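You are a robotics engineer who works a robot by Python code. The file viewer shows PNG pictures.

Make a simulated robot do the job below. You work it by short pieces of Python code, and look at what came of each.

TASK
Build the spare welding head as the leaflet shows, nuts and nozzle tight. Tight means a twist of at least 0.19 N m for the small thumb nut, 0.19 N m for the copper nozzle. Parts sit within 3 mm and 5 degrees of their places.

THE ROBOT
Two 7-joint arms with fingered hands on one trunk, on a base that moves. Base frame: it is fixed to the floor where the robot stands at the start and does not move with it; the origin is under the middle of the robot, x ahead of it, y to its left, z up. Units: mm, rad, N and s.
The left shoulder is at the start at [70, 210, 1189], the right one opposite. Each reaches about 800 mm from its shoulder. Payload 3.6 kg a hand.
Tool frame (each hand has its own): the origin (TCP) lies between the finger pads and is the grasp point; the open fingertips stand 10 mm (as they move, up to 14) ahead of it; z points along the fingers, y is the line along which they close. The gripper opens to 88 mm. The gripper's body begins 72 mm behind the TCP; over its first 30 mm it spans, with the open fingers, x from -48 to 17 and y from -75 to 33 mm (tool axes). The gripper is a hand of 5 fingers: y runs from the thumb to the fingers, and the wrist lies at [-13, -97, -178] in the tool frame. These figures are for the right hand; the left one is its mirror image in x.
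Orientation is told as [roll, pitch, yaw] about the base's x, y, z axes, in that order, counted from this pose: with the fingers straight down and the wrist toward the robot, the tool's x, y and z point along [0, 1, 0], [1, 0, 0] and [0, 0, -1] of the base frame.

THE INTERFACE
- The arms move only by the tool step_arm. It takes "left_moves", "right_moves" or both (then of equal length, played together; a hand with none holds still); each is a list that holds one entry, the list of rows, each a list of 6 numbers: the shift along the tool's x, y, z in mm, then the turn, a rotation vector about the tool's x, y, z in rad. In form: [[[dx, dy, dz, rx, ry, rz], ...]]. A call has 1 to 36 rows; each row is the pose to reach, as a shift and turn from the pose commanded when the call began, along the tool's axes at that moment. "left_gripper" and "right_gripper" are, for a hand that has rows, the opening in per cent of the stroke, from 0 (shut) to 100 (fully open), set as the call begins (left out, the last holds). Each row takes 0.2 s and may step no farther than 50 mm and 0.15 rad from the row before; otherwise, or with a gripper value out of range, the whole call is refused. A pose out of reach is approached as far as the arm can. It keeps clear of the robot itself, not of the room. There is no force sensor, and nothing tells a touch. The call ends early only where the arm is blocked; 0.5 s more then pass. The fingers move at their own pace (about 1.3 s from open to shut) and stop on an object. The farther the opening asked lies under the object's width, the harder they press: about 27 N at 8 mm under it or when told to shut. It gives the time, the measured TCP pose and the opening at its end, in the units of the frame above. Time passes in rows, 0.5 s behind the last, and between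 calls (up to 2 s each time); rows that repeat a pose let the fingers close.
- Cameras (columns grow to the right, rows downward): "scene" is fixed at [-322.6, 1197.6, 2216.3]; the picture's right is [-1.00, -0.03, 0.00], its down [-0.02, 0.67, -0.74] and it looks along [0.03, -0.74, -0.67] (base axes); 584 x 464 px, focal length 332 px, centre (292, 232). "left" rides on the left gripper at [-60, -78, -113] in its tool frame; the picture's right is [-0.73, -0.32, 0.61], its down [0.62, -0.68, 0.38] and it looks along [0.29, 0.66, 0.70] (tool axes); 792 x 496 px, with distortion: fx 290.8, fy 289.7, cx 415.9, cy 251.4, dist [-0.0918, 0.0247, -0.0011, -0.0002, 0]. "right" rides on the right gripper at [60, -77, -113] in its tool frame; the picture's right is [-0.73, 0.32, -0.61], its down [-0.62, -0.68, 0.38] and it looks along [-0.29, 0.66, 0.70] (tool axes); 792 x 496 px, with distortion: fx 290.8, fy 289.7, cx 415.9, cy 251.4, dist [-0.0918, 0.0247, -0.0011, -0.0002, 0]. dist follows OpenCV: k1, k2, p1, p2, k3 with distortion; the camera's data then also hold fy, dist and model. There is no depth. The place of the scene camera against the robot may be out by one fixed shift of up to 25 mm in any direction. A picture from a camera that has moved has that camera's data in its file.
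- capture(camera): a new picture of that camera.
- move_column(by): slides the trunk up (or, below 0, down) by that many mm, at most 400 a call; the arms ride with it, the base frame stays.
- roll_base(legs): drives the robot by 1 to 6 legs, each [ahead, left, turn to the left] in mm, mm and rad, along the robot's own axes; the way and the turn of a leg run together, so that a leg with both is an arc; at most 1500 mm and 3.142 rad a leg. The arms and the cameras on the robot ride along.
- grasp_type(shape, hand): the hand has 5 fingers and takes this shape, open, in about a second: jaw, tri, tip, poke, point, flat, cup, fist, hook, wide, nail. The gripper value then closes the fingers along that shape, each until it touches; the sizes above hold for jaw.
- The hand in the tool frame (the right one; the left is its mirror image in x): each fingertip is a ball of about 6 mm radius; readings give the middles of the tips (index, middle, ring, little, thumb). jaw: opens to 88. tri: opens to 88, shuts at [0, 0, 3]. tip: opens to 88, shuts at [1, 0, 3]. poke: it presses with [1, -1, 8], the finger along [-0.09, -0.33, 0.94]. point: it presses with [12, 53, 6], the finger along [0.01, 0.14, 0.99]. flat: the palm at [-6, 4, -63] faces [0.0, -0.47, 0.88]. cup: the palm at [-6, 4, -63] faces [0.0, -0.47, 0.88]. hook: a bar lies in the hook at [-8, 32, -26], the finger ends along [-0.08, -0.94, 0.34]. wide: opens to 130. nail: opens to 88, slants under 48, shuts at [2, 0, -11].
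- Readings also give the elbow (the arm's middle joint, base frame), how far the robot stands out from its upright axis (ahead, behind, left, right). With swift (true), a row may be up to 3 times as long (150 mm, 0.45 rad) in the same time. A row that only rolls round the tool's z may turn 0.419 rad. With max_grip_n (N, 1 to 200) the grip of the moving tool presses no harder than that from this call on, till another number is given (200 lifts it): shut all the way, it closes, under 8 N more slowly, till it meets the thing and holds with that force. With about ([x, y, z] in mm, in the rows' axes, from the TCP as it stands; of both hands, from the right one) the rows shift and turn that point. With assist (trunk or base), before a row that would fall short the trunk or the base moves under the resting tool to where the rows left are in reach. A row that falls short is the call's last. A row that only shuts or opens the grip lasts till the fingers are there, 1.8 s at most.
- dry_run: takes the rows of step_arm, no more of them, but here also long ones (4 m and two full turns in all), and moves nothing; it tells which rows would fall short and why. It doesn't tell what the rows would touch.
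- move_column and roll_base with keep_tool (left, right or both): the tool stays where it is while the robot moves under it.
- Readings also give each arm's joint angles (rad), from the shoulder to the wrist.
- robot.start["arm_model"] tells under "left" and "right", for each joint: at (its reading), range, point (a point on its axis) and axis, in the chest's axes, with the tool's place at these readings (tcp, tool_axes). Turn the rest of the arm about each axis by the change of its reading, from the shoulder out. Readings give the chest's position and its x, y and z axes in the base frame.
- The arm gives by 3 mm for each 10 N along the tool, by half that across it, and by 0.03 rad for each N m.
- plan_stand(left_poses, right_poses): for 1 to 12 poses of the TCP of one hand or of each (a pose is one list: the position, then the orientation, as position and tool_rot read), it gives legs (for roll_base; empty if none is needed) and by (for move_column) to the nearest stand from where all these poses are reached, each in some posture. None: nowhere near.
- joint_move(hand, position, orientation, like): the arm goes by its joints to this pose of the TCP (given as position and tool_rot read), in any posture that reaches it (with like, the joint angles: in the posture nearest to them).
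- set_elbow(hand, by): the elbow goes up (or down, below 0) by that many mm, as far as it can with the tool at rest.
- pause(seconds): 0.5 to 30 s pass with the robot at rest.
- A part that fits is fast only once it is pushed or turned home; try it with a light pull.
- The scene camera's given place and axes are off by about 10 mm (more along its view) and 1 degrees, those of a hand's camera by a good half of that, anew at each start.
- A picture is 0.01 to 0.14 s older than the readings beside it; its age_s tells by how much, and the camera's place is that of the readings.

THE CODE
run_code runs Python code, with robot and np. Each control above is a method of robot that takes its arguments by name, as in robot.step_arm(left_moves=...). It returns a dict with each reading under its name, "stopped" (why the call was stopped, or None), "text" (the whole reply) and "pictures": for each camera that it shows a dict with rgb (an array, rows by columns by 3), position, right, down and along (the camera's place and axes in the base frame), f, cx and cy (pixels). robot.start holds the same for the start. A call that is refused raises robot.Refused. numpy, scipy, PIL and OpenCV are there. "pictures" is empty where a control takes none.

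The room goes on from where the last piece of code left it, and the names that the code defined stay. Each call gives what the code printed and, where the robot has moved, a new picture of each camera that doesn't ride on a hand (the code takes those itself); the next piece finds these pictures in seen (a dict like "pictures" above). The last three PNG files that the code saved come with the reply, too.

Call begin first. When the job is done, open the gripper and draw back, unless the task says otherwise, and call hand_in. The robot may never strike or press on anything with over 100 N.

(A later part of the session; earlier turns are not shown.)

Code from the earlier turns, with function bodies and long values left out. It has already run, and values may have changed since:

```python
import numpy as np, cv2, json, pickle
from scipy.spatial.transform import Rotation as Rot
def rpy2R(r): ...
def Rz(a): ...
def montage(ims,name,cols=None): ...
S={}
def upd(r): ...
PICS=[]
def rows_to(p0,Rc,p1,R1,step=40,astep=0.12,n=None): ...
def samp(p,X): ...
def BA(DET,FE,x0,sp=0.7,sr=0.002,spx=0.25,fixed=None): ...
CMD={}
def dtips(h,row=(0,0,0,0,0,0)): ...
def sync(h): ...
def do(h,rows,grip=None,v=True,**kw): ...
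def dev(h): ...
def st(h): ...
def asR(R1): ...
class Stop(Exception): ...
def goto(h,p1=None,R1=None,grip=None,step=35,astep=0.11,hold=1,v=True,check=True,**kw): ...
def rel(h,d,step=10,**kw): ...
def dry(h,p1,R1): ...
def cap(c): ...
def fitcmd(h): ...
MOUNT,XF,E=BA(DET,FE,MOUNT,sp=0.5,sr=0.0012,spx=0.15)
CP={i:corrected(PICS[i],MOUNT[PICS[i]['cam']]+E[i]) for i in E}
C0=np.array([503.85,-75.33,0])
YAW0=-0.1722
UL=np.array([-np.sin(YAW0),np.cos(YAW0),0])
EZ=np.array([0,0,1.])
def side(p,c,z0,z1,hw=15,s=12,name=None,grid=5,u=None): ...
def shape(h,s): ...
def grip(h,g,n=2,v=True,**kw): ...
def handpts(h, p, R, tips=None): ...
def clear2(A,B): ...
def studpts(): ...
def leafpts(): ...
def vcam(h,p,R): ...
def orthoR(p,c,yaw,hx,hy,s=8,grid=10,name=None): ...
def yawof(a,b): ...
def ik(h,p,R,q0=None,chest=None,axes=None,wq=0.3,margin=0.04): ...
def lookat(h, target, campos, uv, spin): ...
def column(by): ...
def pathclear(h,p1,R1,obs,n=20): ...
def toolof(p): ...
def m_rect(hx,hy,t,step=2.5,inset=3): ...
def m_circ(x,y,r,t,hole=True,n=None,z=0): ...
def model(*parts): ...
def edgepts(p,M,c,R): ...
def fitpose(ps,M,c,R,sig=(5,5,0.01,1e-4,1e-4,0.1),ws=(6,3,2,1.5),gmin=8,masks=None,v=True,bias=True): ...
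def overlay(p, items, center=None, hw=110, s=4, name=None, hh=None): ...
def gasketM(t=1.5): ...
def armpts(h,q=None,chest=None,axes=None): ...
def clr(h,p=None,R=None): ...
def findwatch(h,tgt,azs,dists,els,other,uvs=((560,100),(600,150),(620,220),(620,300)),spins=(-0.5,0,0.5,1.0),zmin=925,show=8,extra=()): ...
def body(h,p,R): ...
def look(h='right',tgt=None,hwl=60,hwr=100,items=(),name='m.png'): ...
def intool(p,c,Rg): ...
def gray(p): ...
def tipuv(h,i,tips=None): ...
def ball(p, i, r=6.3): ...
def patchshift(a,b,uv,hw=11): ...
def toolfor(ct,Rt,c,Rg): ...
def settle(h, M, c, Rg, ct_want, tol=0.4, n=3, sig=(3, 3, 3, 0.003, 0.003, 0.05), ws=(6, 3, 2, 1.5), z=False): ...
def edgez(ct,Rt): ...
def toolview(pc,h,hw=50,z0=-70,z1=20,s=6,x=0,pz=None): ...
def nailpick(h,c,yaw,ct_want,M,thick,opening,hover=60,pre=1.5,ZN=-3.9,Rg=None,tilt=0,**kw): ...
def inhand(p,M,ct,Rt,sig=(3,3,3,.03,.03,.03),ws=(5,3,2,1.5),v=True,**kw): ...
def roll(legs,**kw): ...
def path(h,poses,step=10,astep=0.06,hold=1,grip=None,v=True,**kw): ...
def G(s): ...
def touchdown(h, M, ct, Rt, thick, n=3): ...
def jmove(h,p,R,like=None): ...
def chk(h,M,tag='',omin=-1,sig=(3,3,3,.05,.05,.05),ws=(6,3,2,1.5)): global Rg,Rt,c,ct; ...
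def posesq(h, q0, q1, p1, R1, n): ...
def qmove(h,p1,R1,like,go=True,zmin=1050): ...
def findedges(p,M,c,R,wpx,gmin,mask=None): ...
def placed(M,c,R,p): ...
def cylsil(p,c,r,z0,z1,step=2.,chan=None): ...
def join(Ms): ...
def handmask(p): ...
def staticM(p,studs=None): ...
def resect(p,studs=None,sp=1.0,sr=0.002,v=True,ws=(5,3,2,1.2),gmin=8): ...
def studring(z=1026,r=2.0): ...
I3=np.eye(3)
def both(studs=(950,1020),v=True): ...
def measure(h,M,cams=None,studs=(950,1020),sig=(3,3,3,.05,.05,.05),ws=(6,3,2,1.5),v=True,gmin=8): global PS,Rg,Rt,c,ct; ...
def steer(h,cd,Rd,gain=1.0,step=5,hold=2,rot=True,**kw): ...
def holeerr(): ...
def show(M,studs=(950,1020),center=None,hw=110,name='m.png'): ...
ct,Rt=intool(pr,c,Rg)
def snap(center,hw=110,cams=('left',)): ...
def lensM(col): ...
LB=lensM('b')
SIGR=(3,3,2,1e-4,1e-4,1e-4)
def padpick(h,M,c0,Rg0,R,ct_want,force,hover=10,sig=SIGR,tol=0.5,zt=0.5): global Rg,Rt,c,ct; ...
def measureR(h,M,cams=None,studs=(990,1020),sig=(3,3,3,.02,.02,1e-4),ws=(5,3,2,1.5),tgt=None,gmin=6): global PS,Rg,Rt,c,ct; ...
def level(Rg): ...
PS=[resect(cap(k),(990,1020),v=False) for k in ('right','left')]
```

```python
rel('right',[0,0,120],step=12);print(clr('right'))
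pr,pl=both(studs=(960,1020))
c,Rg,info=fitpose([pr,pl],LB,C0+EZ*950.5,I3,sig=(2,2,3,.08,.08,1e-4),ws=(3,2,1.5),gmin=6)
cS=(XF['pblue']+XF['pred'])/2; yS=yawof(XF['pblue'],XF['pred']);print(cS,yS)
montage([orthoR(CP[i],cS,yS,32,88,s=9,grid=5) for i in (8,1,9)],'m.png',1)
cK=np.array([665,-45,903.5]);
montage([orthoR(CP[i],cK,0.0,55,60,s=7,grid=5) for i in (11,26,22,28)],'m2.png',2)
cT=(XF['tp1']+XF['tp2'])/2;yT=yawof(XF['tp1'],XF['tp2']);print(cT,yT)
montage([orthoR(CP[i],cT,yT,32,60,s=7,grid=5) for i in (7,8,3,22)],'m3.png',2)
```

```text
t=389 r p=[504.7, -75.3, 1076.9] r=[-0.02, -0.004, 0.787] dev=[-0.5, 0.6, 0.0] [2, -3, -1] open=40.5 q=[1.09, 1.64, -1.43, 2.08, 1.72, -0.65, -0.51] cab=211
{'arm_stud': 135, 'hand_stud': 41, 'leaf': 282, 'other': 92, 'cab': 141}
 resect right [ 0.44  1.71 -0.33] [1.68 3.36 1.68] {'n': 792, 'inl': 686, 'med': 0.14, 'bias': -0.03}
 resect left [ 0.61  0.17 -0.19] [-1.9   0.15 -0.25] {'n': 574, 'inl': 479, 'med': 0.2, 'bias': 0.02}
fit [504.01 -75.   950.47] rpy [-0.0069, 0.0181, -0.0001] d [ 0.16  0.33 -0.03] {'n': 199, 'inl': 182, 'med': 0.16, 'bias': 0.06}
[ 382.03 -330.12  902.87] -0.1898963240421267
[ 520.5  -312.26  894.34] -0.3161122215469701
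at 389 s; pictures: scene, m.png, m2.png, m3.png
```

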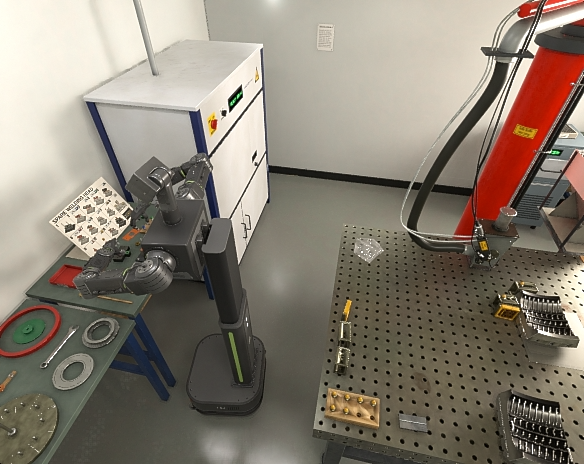

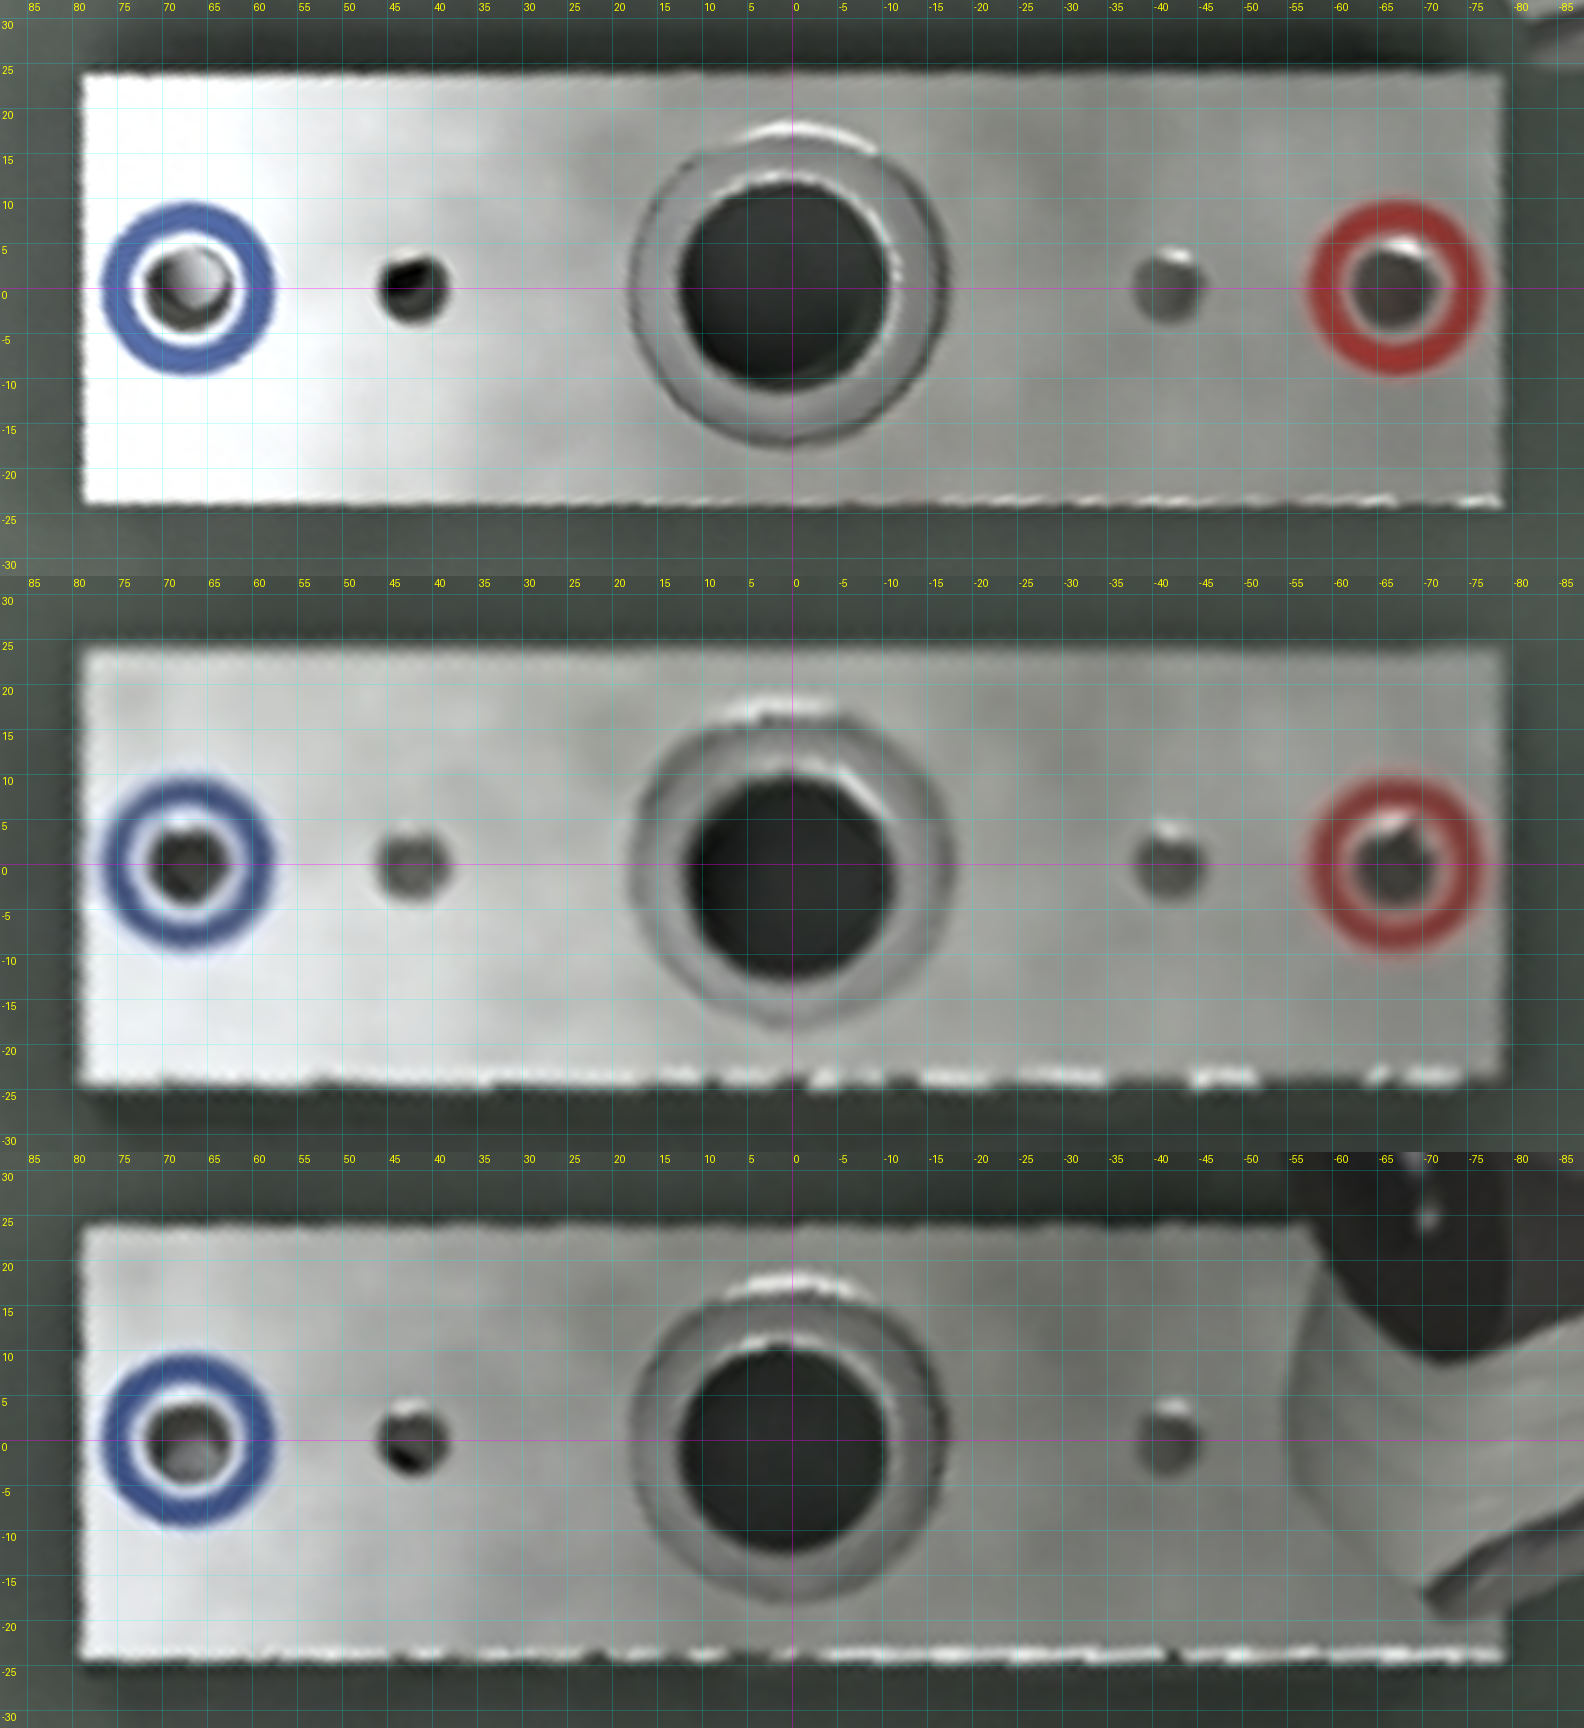

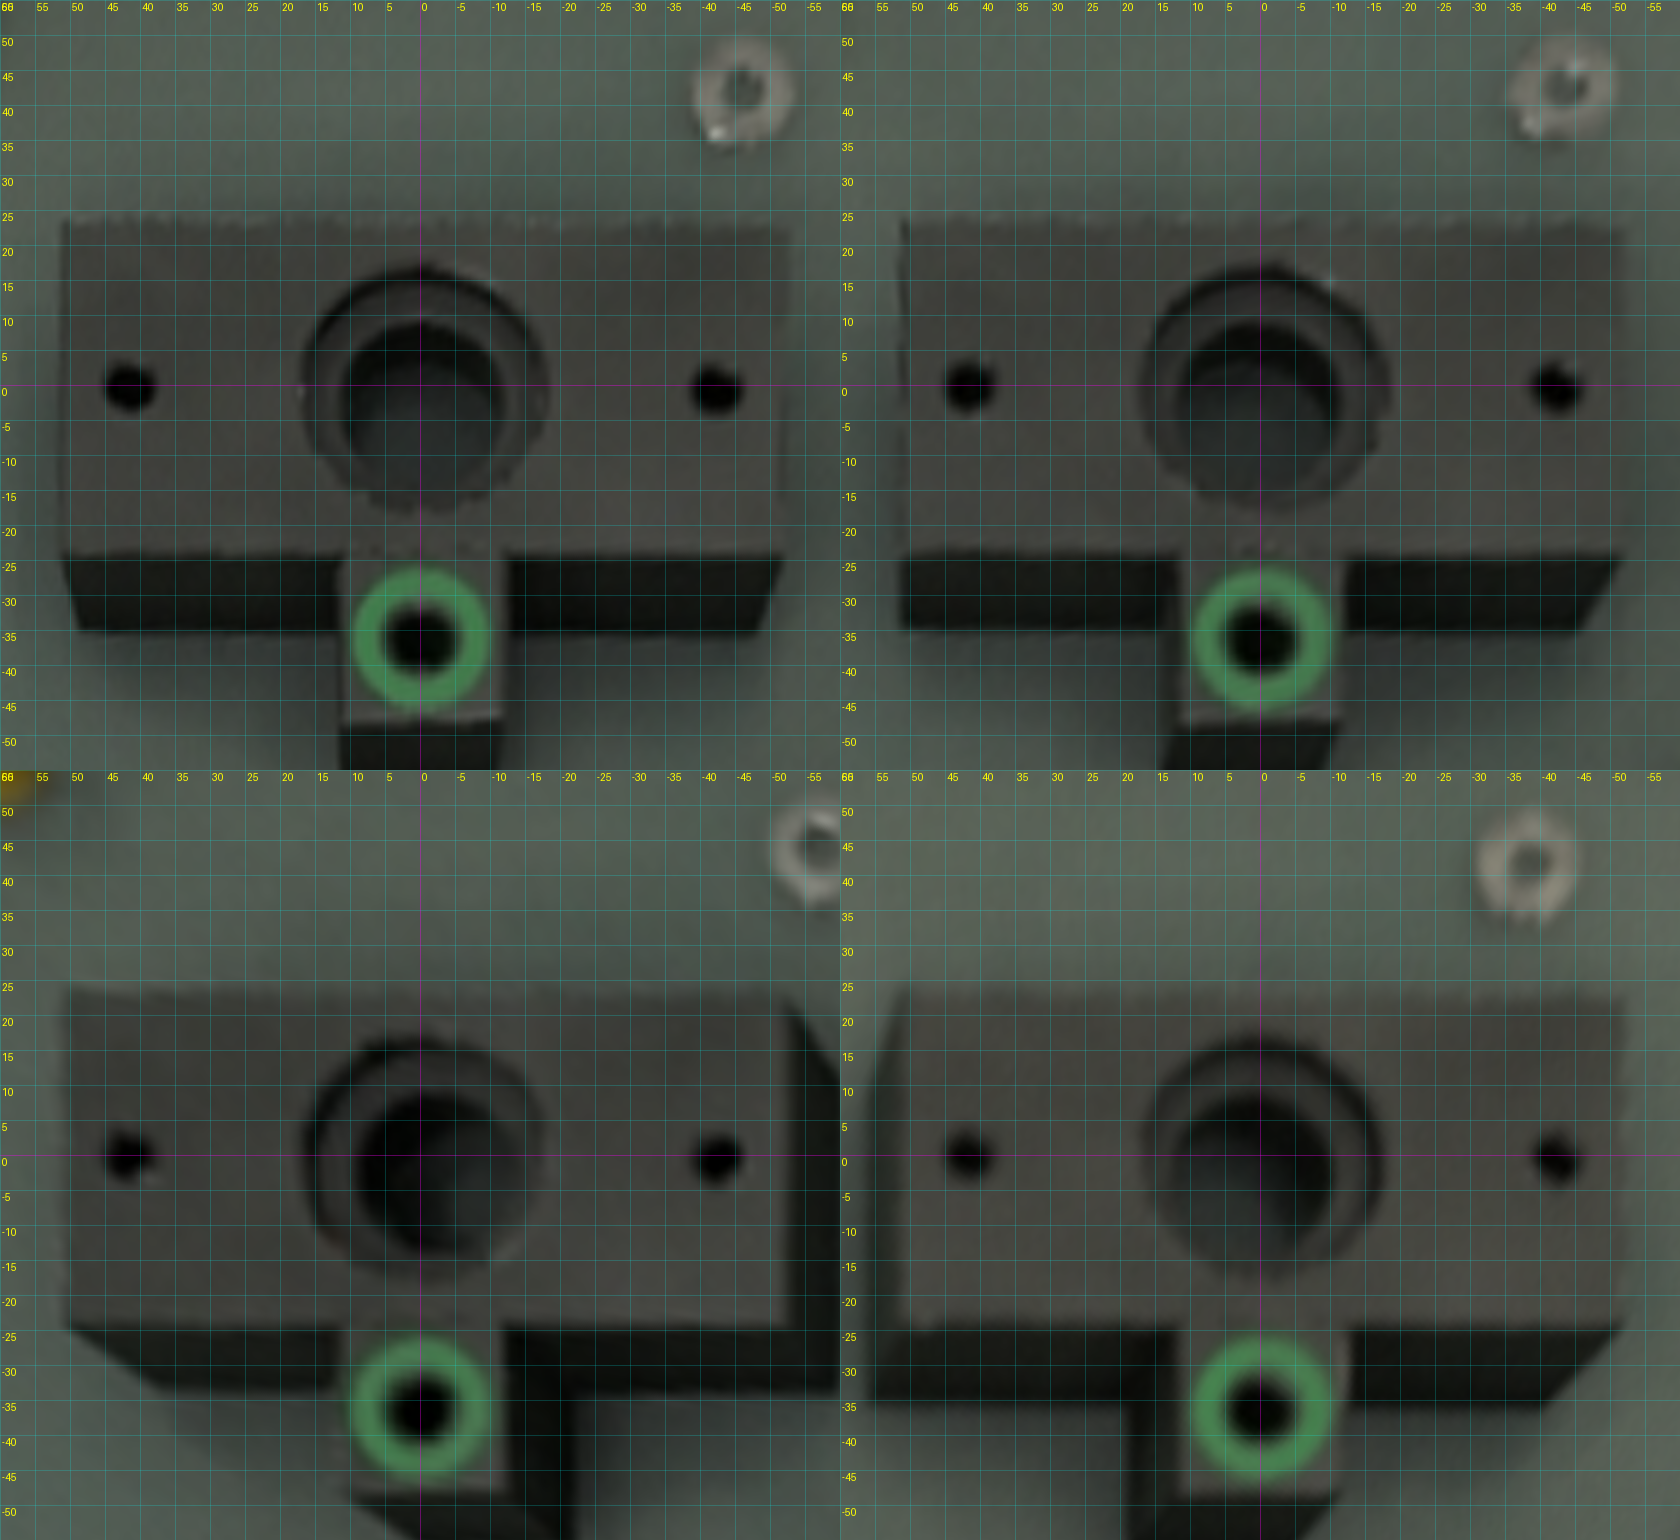

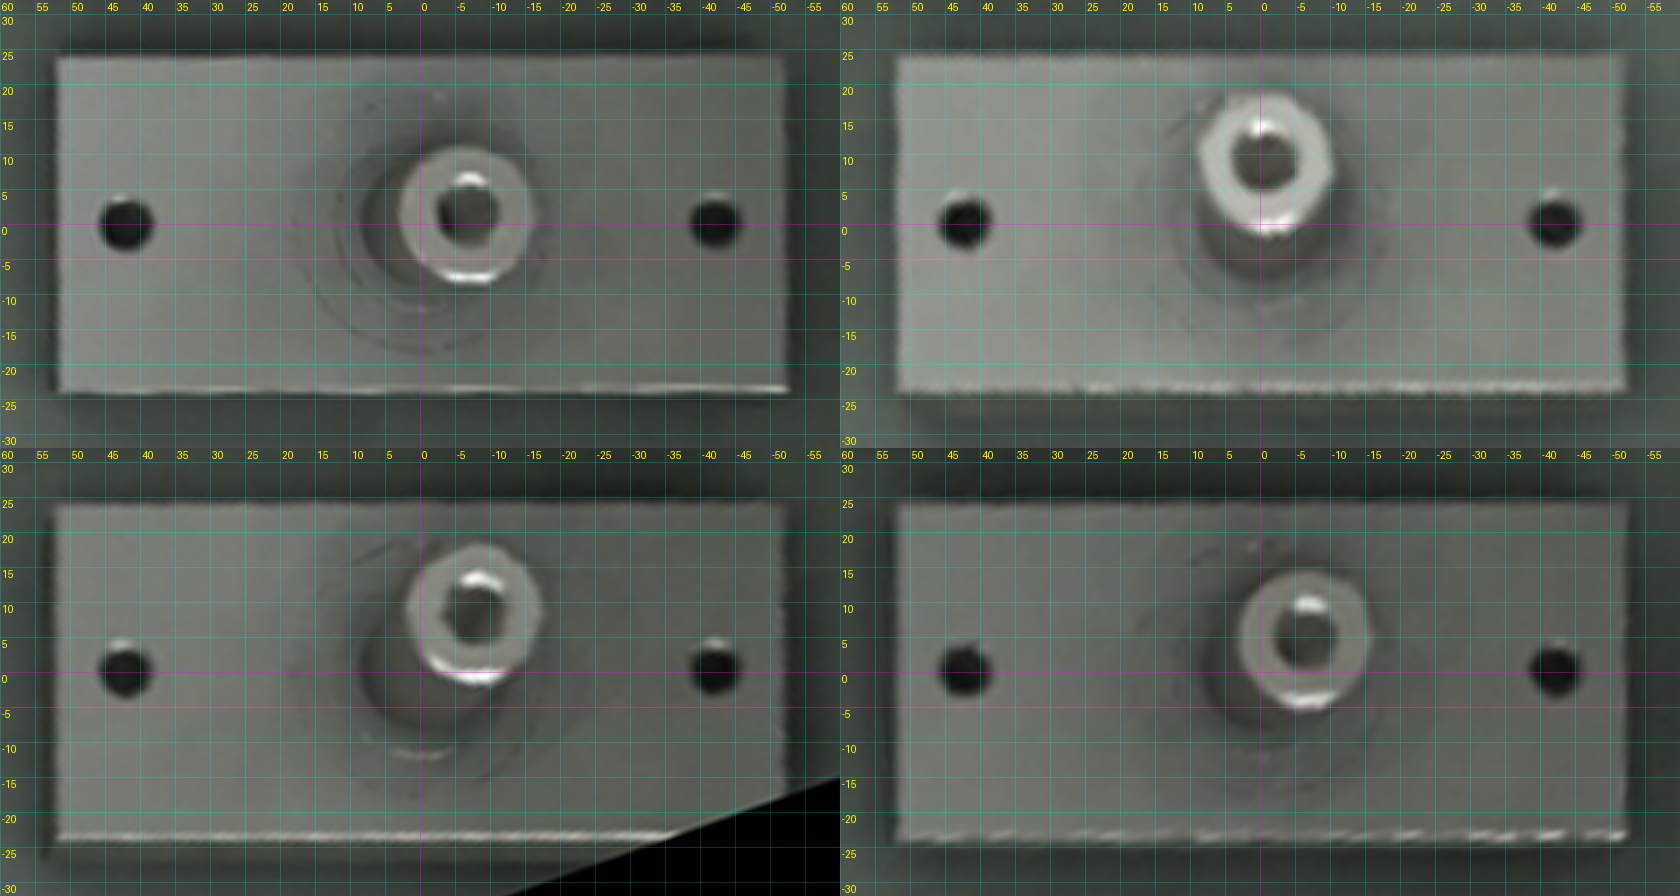

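```python
K_=[-1,-1,-1]
def ports(sp):
    return [(m_circ(0,sp,9.8,0,hole=False,n=40),[1,1,0]),(m_circ(0,sp,6.3,0,n=24),[1,1,0]),(m_circ(0,-sp,9.8,0,hole=False,n=40),[0,1,1]),(m_circ(0,-sp,6.3,0,n=24),[0,1,1])]
SM=model((m_rect(23.9,78.9,0),None),(m_circ(0,42,3.8,0),K_),(m_circ(0,-42,3.8,0),K_),(m_circ(0,0,18,0),None),*ports(67))
cS,RS,_=fitpose([CP[i] for i in (1,8,9,10,25,30,32)],SM,cS,Rz(yS),sig=(3,3,3,1e-4,1e-4,.03),ws=(3,2,1.5));yS=Rot.from_matrix(RS).as_euler('xyz')[2]
shape('right','jaw')
R=rpy2R([0,0,yS]); pk=cS-R@[-8,0,-4]
print(clr('right',pk,R))
goto('right',[430,-260,1070],[0,0,0.1],grip=68/0.88,v=False)
goto('right',pk+EZ*60,R);print(clr('right'))
p=cap('right');c,Rg,info=fitpose(p,SM,cS,RS,sig=(3,3,2,1e-3,1e-3,.03))
overlay(p,[(SM,c,Rg)],hw=220,hh=170,s=3,name='m.png')
```

```text
fit [ 381.94 -330.08  902.3 ] rpy [-0.0, -0.0, -0.1899] d [-0.09  0.04 -0.57] {'n': 2115, 'inl': 1642, 'med': 0.27, 'bias': 0.07}
{'arm_stud': 217, 'hand_stud': 198, 'leaf': 273, 'other': 366, 'cab': 103, 'ik': 0.0, 'q': [0.71, 1.63, -1.86, 1.49, 1.46, 0.22, 0.27]}
t=394 r p=[384.0, -324.1, 958.8] r=[-0.003, 0.001, -0.187] dev=[0.5, -1.9, 0.5] [-3, 2, 3] open=68.8 q=[1.21, 1.86, -2.08, 1.66, 2.09, -0.08, -0.52] cab=206
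{'arm_stud': 228, 'hand_stud': 204, 'leaf': 290, 'other': 366, 'cab': 103}
fit [ 383.07 -330.58  901.79] rpy [-0.0002, -0.0004, -0.1915] d [ 1.13 -0.51 -0.51] {'n': 269, 'inl': 192, 'med': 0.21, 'bias': 0.45}
at 394 s; pictures: scene, m.png
```

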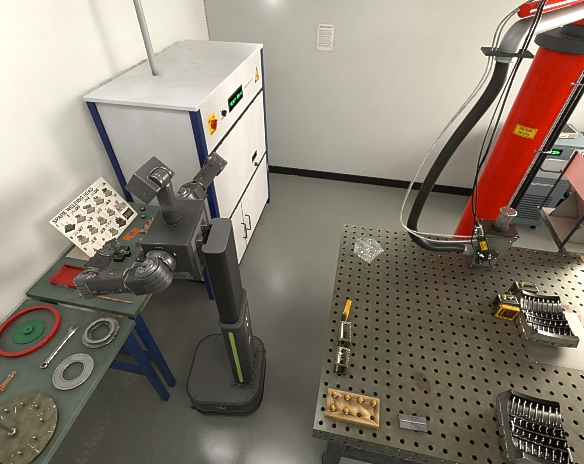

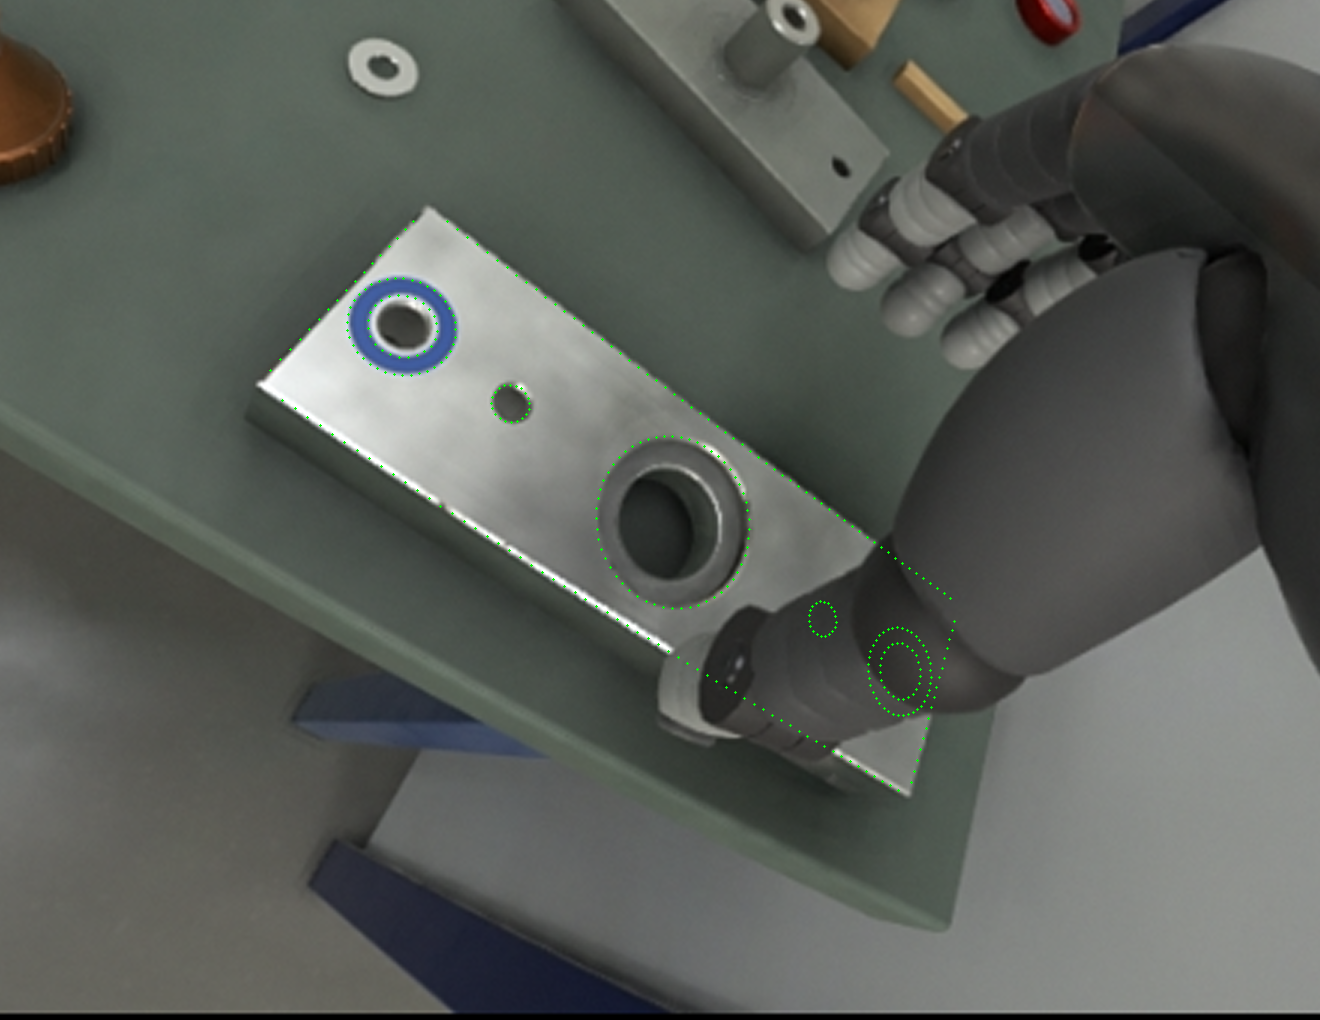

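```python
def ports(sp,ro=10,ri=6):
    return [(m_circ(0,sp,ro,0,hole=True,n=40),[-1,-1,0]),(m_circ(0,sp,ri,0,hole=False,n=24),[-1,-1,0]),(m_circ(0,-sp,ro,0,hole=True,n=40),[0,-1,-1]),(m_circ(0,-sp,ri,0,hole=False,n=24),[0,-1,-1])]
for ro,ri,hx in ((10,6,23.7),(10,6.3,23.7),(9.8,6,23.7),(10,6,24),(10,6,23.4)):
    SM=model((m_rect(hx,hx+55,0),None),*ports(67,ro,ri))
    print(ro,ri,hx,end=' ');fitpose([CP[i] for i in (1,8,9,10,25)],SM,cS,RS,sig=(3,3,3,1e-4,1e-4,.03),ws=(2,1.5))
SM=model((m_rect(23.7,78.7,0),None),*ports(67))
SIGP=(3,3,2,2e-3,2e-3,.03)
padpick('right',SM,cS,RS,R,[-8,-0.3,-5],200,hover=22,sig=SIGP)
chk('right',SM,sig=(3,3,3,.02,.02,.02))
rel('right',[0,0,10],step=4,v=False);chk('right',SM,sig=(3,3,3,.03,.03,.02));print(st('right'))
overlay(PICS[-1],[(SM,c,Rg)],hw=220,hh=170,s=3,name='m.png')
```

```text
10 6 23.7 fit [ 381.84 -330.12  902.34] rpy [-0.0, -0.0, -0.1909] d [-0.1  -0.04  0.04] {'n': 1074, 'inl': 1016, 'med': 0.16, 'bias': 0.41}
10 6.3 23.7 fit [ 381.86 -330.07  902.46] rpy [-0.0, -0.0, -0.1909] d [-0.08  0.    0.16] {'n': 1074, 'inl': 1010, 'med': 0.16, 'bias': 0.34}
9.8 6 23.7 fit [ 381.84 -330.11  902.39] rpy [-0.0, -0.0, -0.1907] d [-0.1  -0.03  0.09] {'n': 1075, 'inl': 984, 'med': 0.17, 'bias': 0.35}
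10 6 24 fit [ 381.83 -330.26  901.99] rpy [-0.0, -0.0, -0.1909] d [-0.11 -0.19 -0.31] {'n': 1076, 'inl': 977, 'med': 0.18, 'bias': 0.24}
10 6 23.4 fit [ 381.83 -330.    902.58] rpy [-0.0, -0.0, -0.1915] d [-0.11  0.07  0.28] {'n': 1075, 'inl': 956, 'med': 0.19, 'bias': 0.55}
 settle [-6.93  0.22 15.72] [-0.    0.    0.01] {'n': 197, 'inl': 143, 'med': 0.2, 'bias': 0.46}
 settle [-8.72 -0.44 15.48] [-0.01  0.01  0.  ] {'n': 204, 'inl': 148, 'med': 0.2, 'bias': 0.43}
 settle [-8.19 -0.56 15.73] [-0.01  0.01  0.  ] {'n': 201, 'inl': 139, 'med': 0.18, 'bias': 0.48}
 settle [-7.78 -0.86  8.43] [-0.01  0.01  0.  ] {'n': 209, 'inl': 149, 'med': 0.2, 'bias': 0.45}
 settle [-7.76 -0.77  8.59] [-0.01  0.01  0.  ] {'n': 208, 'inl': 145, 'med': 0.22, 'bias': 0.49}
open 0.2 [[5.1, 6.0, 4.3], [-9.5, 5.8, 4.2], [-23.1, 3.6, 1.6], [-36.5, 5.8, -10.5], [-0.8, -3.7, 2.6]] dev [ 1.3 -2.  27.7]
 t=400.7 open=0.2 [-7.55 -0.89  9.77] [-0.02, 0.006, 0.001] {'n': 245, 'inl': 184, 'med': 0.18, 'bias': 0.17} 
 t=402.7 open=0.2 [-9.21 -5.06  9.93] [0.018, -0.005, 0.006] {'n': 125, 'inl': 106, 'med': 0.12, 'bias': -0.24} 
t=403 r p=[385.1, -323.4, 923.6] r=[-0.003, 0.003, -0.187] dev=[1.5, -1.7, 28.5] [-2, 4, 3] open=0.2 q=[1.5, 1.8, -2.41, 1.57, 2.66, -0.04, -1.11] cab=204
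at 403 s; pictures: scene, m.png
```

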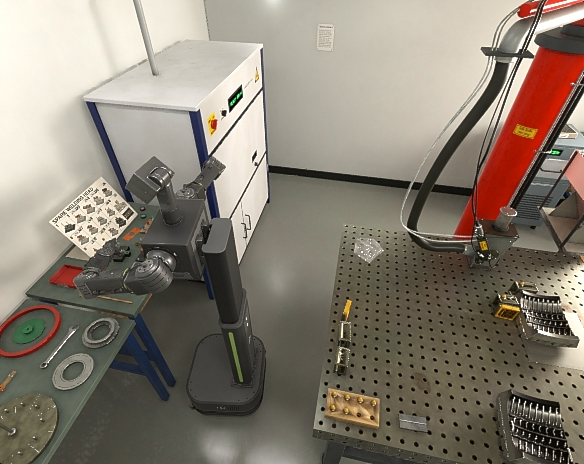

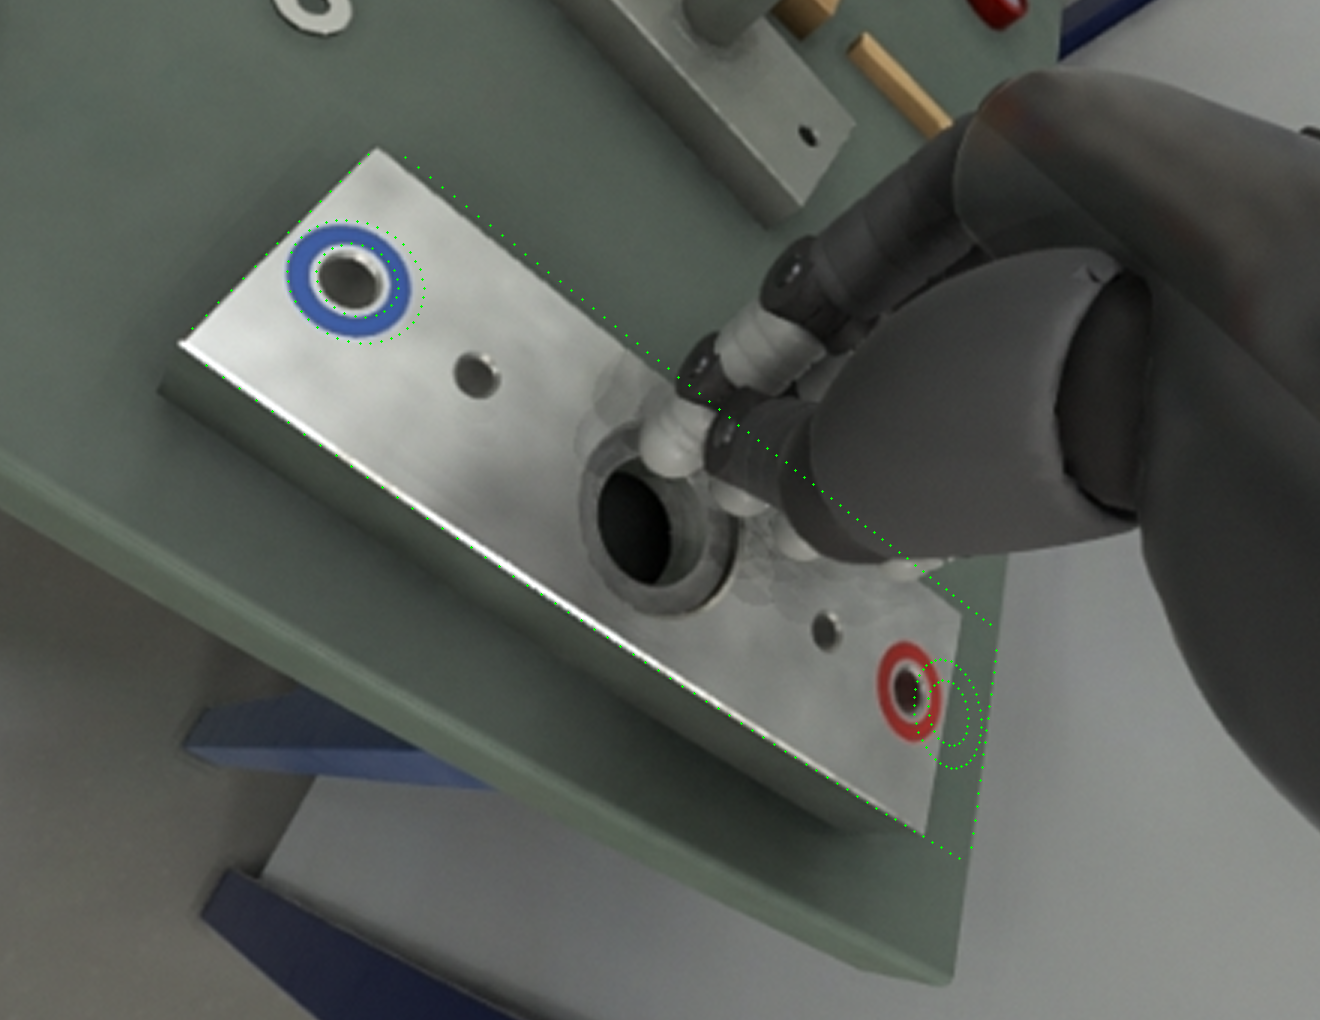

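```python
print(S['text'][-900:])
CMD['right']=fitcmd('right')
print(dry('right',CMD['right'][0]-EZ*26,CMD['right'][1]))
```

```text
t_shape: nail
left_fingertips: [[-1.5, 24.6, -10.4], [6.8, -3.6, -39.9], [20.9, -5.3, -47.5], [29.9, -6.7, -51.7], [-0.6, -25.5, -10.5]]
left_joint angles: [1.236, -0.049, -1.892, 1.087, 2.419, -0.066, -0.764]
left_elbow: [454.3, 438.2, 1239.7]
right_position: [385.1, -323.4, 923.6]
right_tool_rot: [-0.003, 0.003, -0.187]
right_opening: 0.2
right_shape: jaw
right_fingertips: [[5.6, 2.6, 3.1], [-9.9, 4.4, 2.5], [-22.9, 3.0, 0.6], [-36.6, 4.2, -10.5], [-0.7, 6.7, -0.5]]
right_joint angles: [1.499, 1.798, -2.41, 1.571, 2.656, -0.037, -1.112]
right_elbow: [117.6, -244.1, 1330.6]
right joints allow a turn about the tool's z of: [0.175, -0.349]
trunk travel left (down, up): [-886.0, 54.0]
robot x, y, heading: [100.0, 272.8, -0.006]
stands out: [558.0, 267.0, 267.0, 649.0]
chest position: [102.7, 268.5, 1350.3]
chest axes: [[1.0, -0.0016, -0.0019], [0.0016, 1.0, 0.0023], [0.0019, -0.0023, 1.0]]
right cmd-meas [-0.77  0.16 -1.32] [-1.23 -1.81  1.28] rms 0.4724904930366486
right hand would fall short: row 1 (row 1: joint 3 at its end (1 is at the shoulder); short by 15.0 mm and 0.0 rad; another posture of the arm reaches the last pose; with assist the robot looks for a place from which the rows are in reach)
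right fingertips at the last pose, as now bent (base frame): [[387.0, -319.0, 893.0], [387.0, -334.0, 894.0], [383.0, -346.0, 895.0], [382.0, -359.0, 906.0], [391.0, -325.0, 897.0]]
at 403 s; pictures: scene
```

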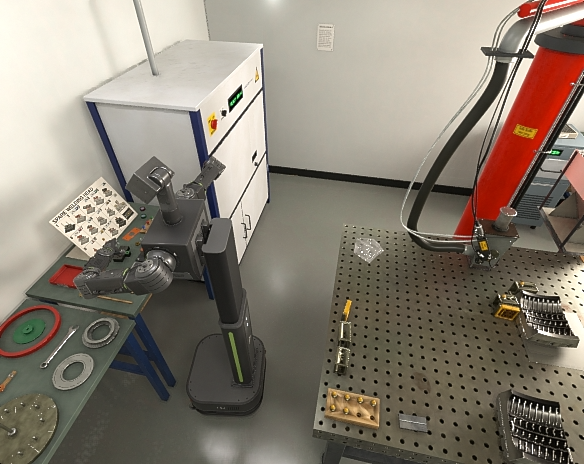

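```python
_goto=goto
def goto(h,p1=None,R1=None,grip=None,step=35,astep=0.11,hold=1,v=True,check=True,**kw):
    p0,Rc=CMD[h]
    p1=p0 if p1 is None else np.array(p1,float)
    R1=Rc if R1 is None else asR(R1)
    rows=rows_to(p0,Rc,p1,R1,step,astep)
    if len(rows)+hold>36: rows=rows_to(p0,Rc,p1,R1,n=36-hold)
    t=robot.dry_run(**{h+'_moves':[rows]})['text']
    if 'every row is in reach' not in t: raise Stop(t.split('\n')[0])
    r=do(h,rows+[rows[-1]]*hold,grip,v,**kw)
    if r['stopped']: raise Stop(r['stopped'])
    return r
_do=do
def do(h,rows,grip=None,v=True,**kw):
    r=_do(h,rows,grip,v,**kw)
    odd=[l for l in r['text'].split('\n') if 'short' in l or 'stopped' in l or 'blocked' in l]
    if odd:
        print('NOTE',odd); CMD[h]=fitcmd(h); raise Stop(odd[0])
    if np.linalg.norm(dev(h)[0])>7: print('LARGE DEV',st(h))
    return r
def column(by,**kw):
    r=upd(robot.move_column(by=by,**kw)); print('chest',S['chest position'],r['stopped'])
    for h in ('left','right'): CMD[h]=fitcmd(h)
rel('right',[0,0,60],step=20,grip=68/0.88)
column(-70,keep_tool='both')
print(st('right'),st('left'),sep='\n')
pk=cS-R@[-8,-0.3,-5]
print(dry('right',pk,R)[:200]); print(clr('right',pk,R),clr('left'))
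for z in (1060,960): print(clr('right',C0+8*UL+EZ*z,[0,0,YAW0]))
```

```text
t=405 r p=[381.9, -323.4, 982.3] r=[-0.003, 0.003, -0.187] dev=[-2.4, -0.2, 0.0] [1, 2, -1] open=67.3 q=[0.9, 1.89, -1.81, 1.72, 2.59, -0.05, -0.96] cab=206
chest [104.2, 268.9, 1282.3] None
left cmd-meas [-0.23  0.55 -0.11] [0.41 3.25 2.12] rms 0.47089302091639085
right cmd-meas [ 1.2  -0.09 -0.34] [-3.18  0.33 -0.25] rms 0.49546555256612657
t=406 r p=[382.0, -323.7, 982.8] r=[-0.005, 0.001, -0.187] dev=[-1.2, 0.1, 0.3] [3, 0, 0] open=67.4 q=[0.64, 2.05, -1.51, 1.83, 2.58, -0.12, -0.85] cab=221
t=406 l p=[601.0, 28.1, 1008.3] r=[-0.286, -0.44, -1.038] dev=[0.2, -0.5, 0.1] [0, -3, -2] open=37.0 q=[1.5, -0.04, -2.03, 1.26, 2.59, 0.01, -0.66]
every row is in reach
right fingertips at the last pose, as now bent (base frame): [[423.0, -324.0, 894.0], [421.0, -338.0, 894.0], [419.0, -352.0, 897.0], [415.0, -364.0, 909.0], [343.0, -314.0, 894.
{'arm_stud': 217, 'hand_stud': 197, 'leaf': 277, 'other': 365, 'cab': 103, 'ik': 0.0, 'q': [1.05, 1.85, -1.96, 1.67, 2.58, -0.05, -0.97]} {'arm_stud': 156, 'hand_stud': 101, 'leaf': 182, 'other': 368, 'cab': 530}
{'arm_stud': 119, 'hand_stud': 48, 'leaf': 266, 'other': 88, 'cab': 277, 'ik': 26.6, 'q': [-0.39, 2.53, -0.44, 2.38, 2.82, 0.43, -0.3]}
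{'arm_stud': 41, 'hand_stud': 1, 'leaf': 221, 'other': 92, 'cab': 296, 'ik': 15.0, 'q': [-0.85, 2.53, -0.27, 2.26, 2.82, 0.7, -0.24]}
at 406 s; pictures: scene
```

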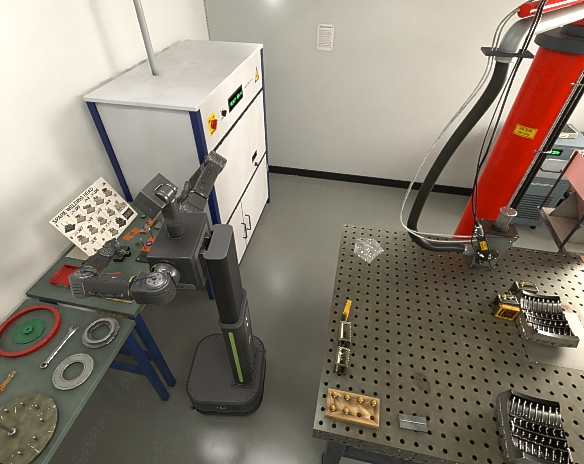

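```python
def elbow(h,by):
    r=upd(robot.set_elbow(hand=h,by=by)); CMD[h]=fitcmd(h); print(st(h),S[h+'_elbow'],r['stopped'])
def drypath(h,poses):
    p0,Rc=CMD[h]; rows=[]
    for pb,Rb in poses: rows.append(np.r_[Rc.T@(np.array(pb)-p0),Rot.from_matrix(Rc.T@asR(Rb)).as_rotvec()].tolist())
    return robot.dry_run(**{h+'_moves':[rows]})['text'].split('\n')[0]
print(S['right_elbow'])
elbow('right',-110)
RS0=rpy2R([0,0,YAW0])
print(drypath('right',[(pk,R),(pk+EZ*170,R),(C0+8*UL+EZ*1065,RS0),(C0+8*UL+EZ*960,RS0)]))
for z in (1060,960): print(clr('right',C0+8*UL+EZ*z,[0,0,YAW0]))
```

```text
[101.8, -223.8, 1373.5]
right cmd-meas [ 0.7   0.81 -1.44] [-5.14  0.7  -0.24] rms 0.49546555256612484
t=408 r p=[382.5, -324.6, 983.9] r=[-0.003, 0.001, -0.187] dev=[-0.7, -0.8, 1.4] [5, -1, 0] open=67.4 q=[1.47, 2.14, -1.83, 1.86, 1.61, -0.59, -0.15] cab=219 [28.8, -213.1, 1264.9] None
every row is in reach
{'arm_stud': 129, 'hand_stud': 48, 'leaf': 266, 'other': 88, 'cab': 140, 'ik': 0.0, 'q': [1.62, 1.63, -1.69, 2.41, 0.95, -1.18, 1.08]}
{'arm_stud': 46, 'hand_stud': 1, 'leaf': 221, 'other': 92, 'cab': 146, 'ik': 0.0, 'q': [1.4, 1.54, -1.86, 2.32, 0.58, -0.97, 1.31]}
at 408 s; pictures: scene
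```

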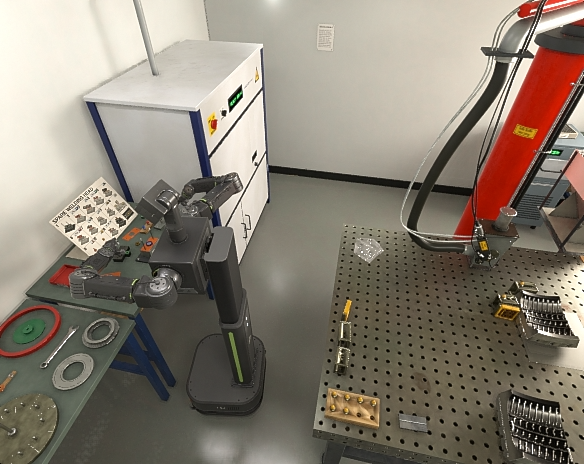

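```python
p=cap('right');cS,RS,info=fitpose(p,SM,cS,RS,sig=(3,3,2,1e-3,1e-3,.03))
def padpick(h,M,c0,Rg0,R,ct_want,force,hover=10,sig=SIGR,tol=0.5,zt=0.5):
    global ct,Rt,c,Rg
    ct_want=np.array(ct_want,float); pk=np.array(c0)-R@ct_want
    goto(h,pk+EZ*hover,R,step=15,hold=2,v=False)
    p,ct,Rt=settle(h,M,c0,Rg0,ct_want,sig=sig,tol=tol)
    assert abs(ct[2]-ct_want[2]-hover)<5
    rel(h,[0,0,-(ct[2]-ct_want[2])],step=4,hold=2,v=False)
    p,ct,Rt=settle(h,M,c0,Rg0,ct_want,sig=sig,tol=tol+0.3,n=2,z=True)
    assert np.linalg.norm(ct-ct_want)<2.5
    grip(h,0,n=3,max_grip_n=force)
    return p
padpick('right',SM,cS,RS,R,[-8,-0.3,-5],200,hover=22,sig=SIGP,tol=0.8)
chk('right',SM,sig=(3,3,3,.02,.02,.02))
rel('right',[0,0,10],step=3,v=False);chk('right',SM,sig=(3,3,3,.03,.03,.02));print(st('right'))
overlay(PICS[-1],[(SM,c,Rg)],hw=220,hh=170,s=3,name='m.png')
```

```text
fit [ 381.48 -328.85  902.64] rpy [0.0004, -0.0003, -0.1917] d [-0.46  1.23  0.33] {'n': 191, 'inl': 163, 'med': 0.23, 'bias': 0.55}
 settle [-9.27  1.23 16.38] [-0.   -0.01  0.01] {'n': 198, 'inl': 149, 'med': 0.2, 'bias': 0.45}
 settle [-8.85 -0.21 16.07] [-0.01 -0.    0.  ] {'n': 198, 'inl': 138, 'med': 0.2, 'bias': 0.47}
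 settle [-7.86 -0.16 17.18] [-0.01 -0.01  0.01] {'n': 199, 'inl': 144, 'med': 0.18, 'bias': 0.49}
 settle [-8.38 -1.27 -6.45] [-0.01 -0.    0.  ] {'n': 211, 'inl': 155, 'med': 0.21, 'bias': 0.33}
 settle [-7.38 -0.04 -4.84] [-0.01 -0.    0.  ] {'n': 204, 'inl': 150, 'med': 0.2, 'bias': 0.3}
open 36.5 [[4.5, 27.9, 3.5], [-9.4, 27.4, 2.8], [-23.2, 26.9, 0.6], [-36.9, 32.8, -10.7], [-0.2, -28.2, 2.8]] dev [ 0.6 -0.4 -0.3]
 t=415.2 open=36.5 [-7.32 -0.6  -4.94] [-0.015, -0.003, 0.017] {'n': 213, 'inl': 158, 'med': 0.2, 'bias': 0.19} 
 t=416.6 open=35.9 [-7.1  -0.57 -4.37] [-0.026, -0.006, 0.02] {'n': 195, 'inl': 148, 'med': 0.15, 'bias': 0.15} 
t=417 r p=[384.4, -323.7, 909.6] r=[0.008, 0.004, -0.184] dev=[0.9, -0.1, 0.7] [9, 2, 6] open=35.9 q=[1.48, 2.02, -2.08, 1.75, 1.65, -0.35, -0.2] cab=214
at 417 s; pictures: scene, m.png
```

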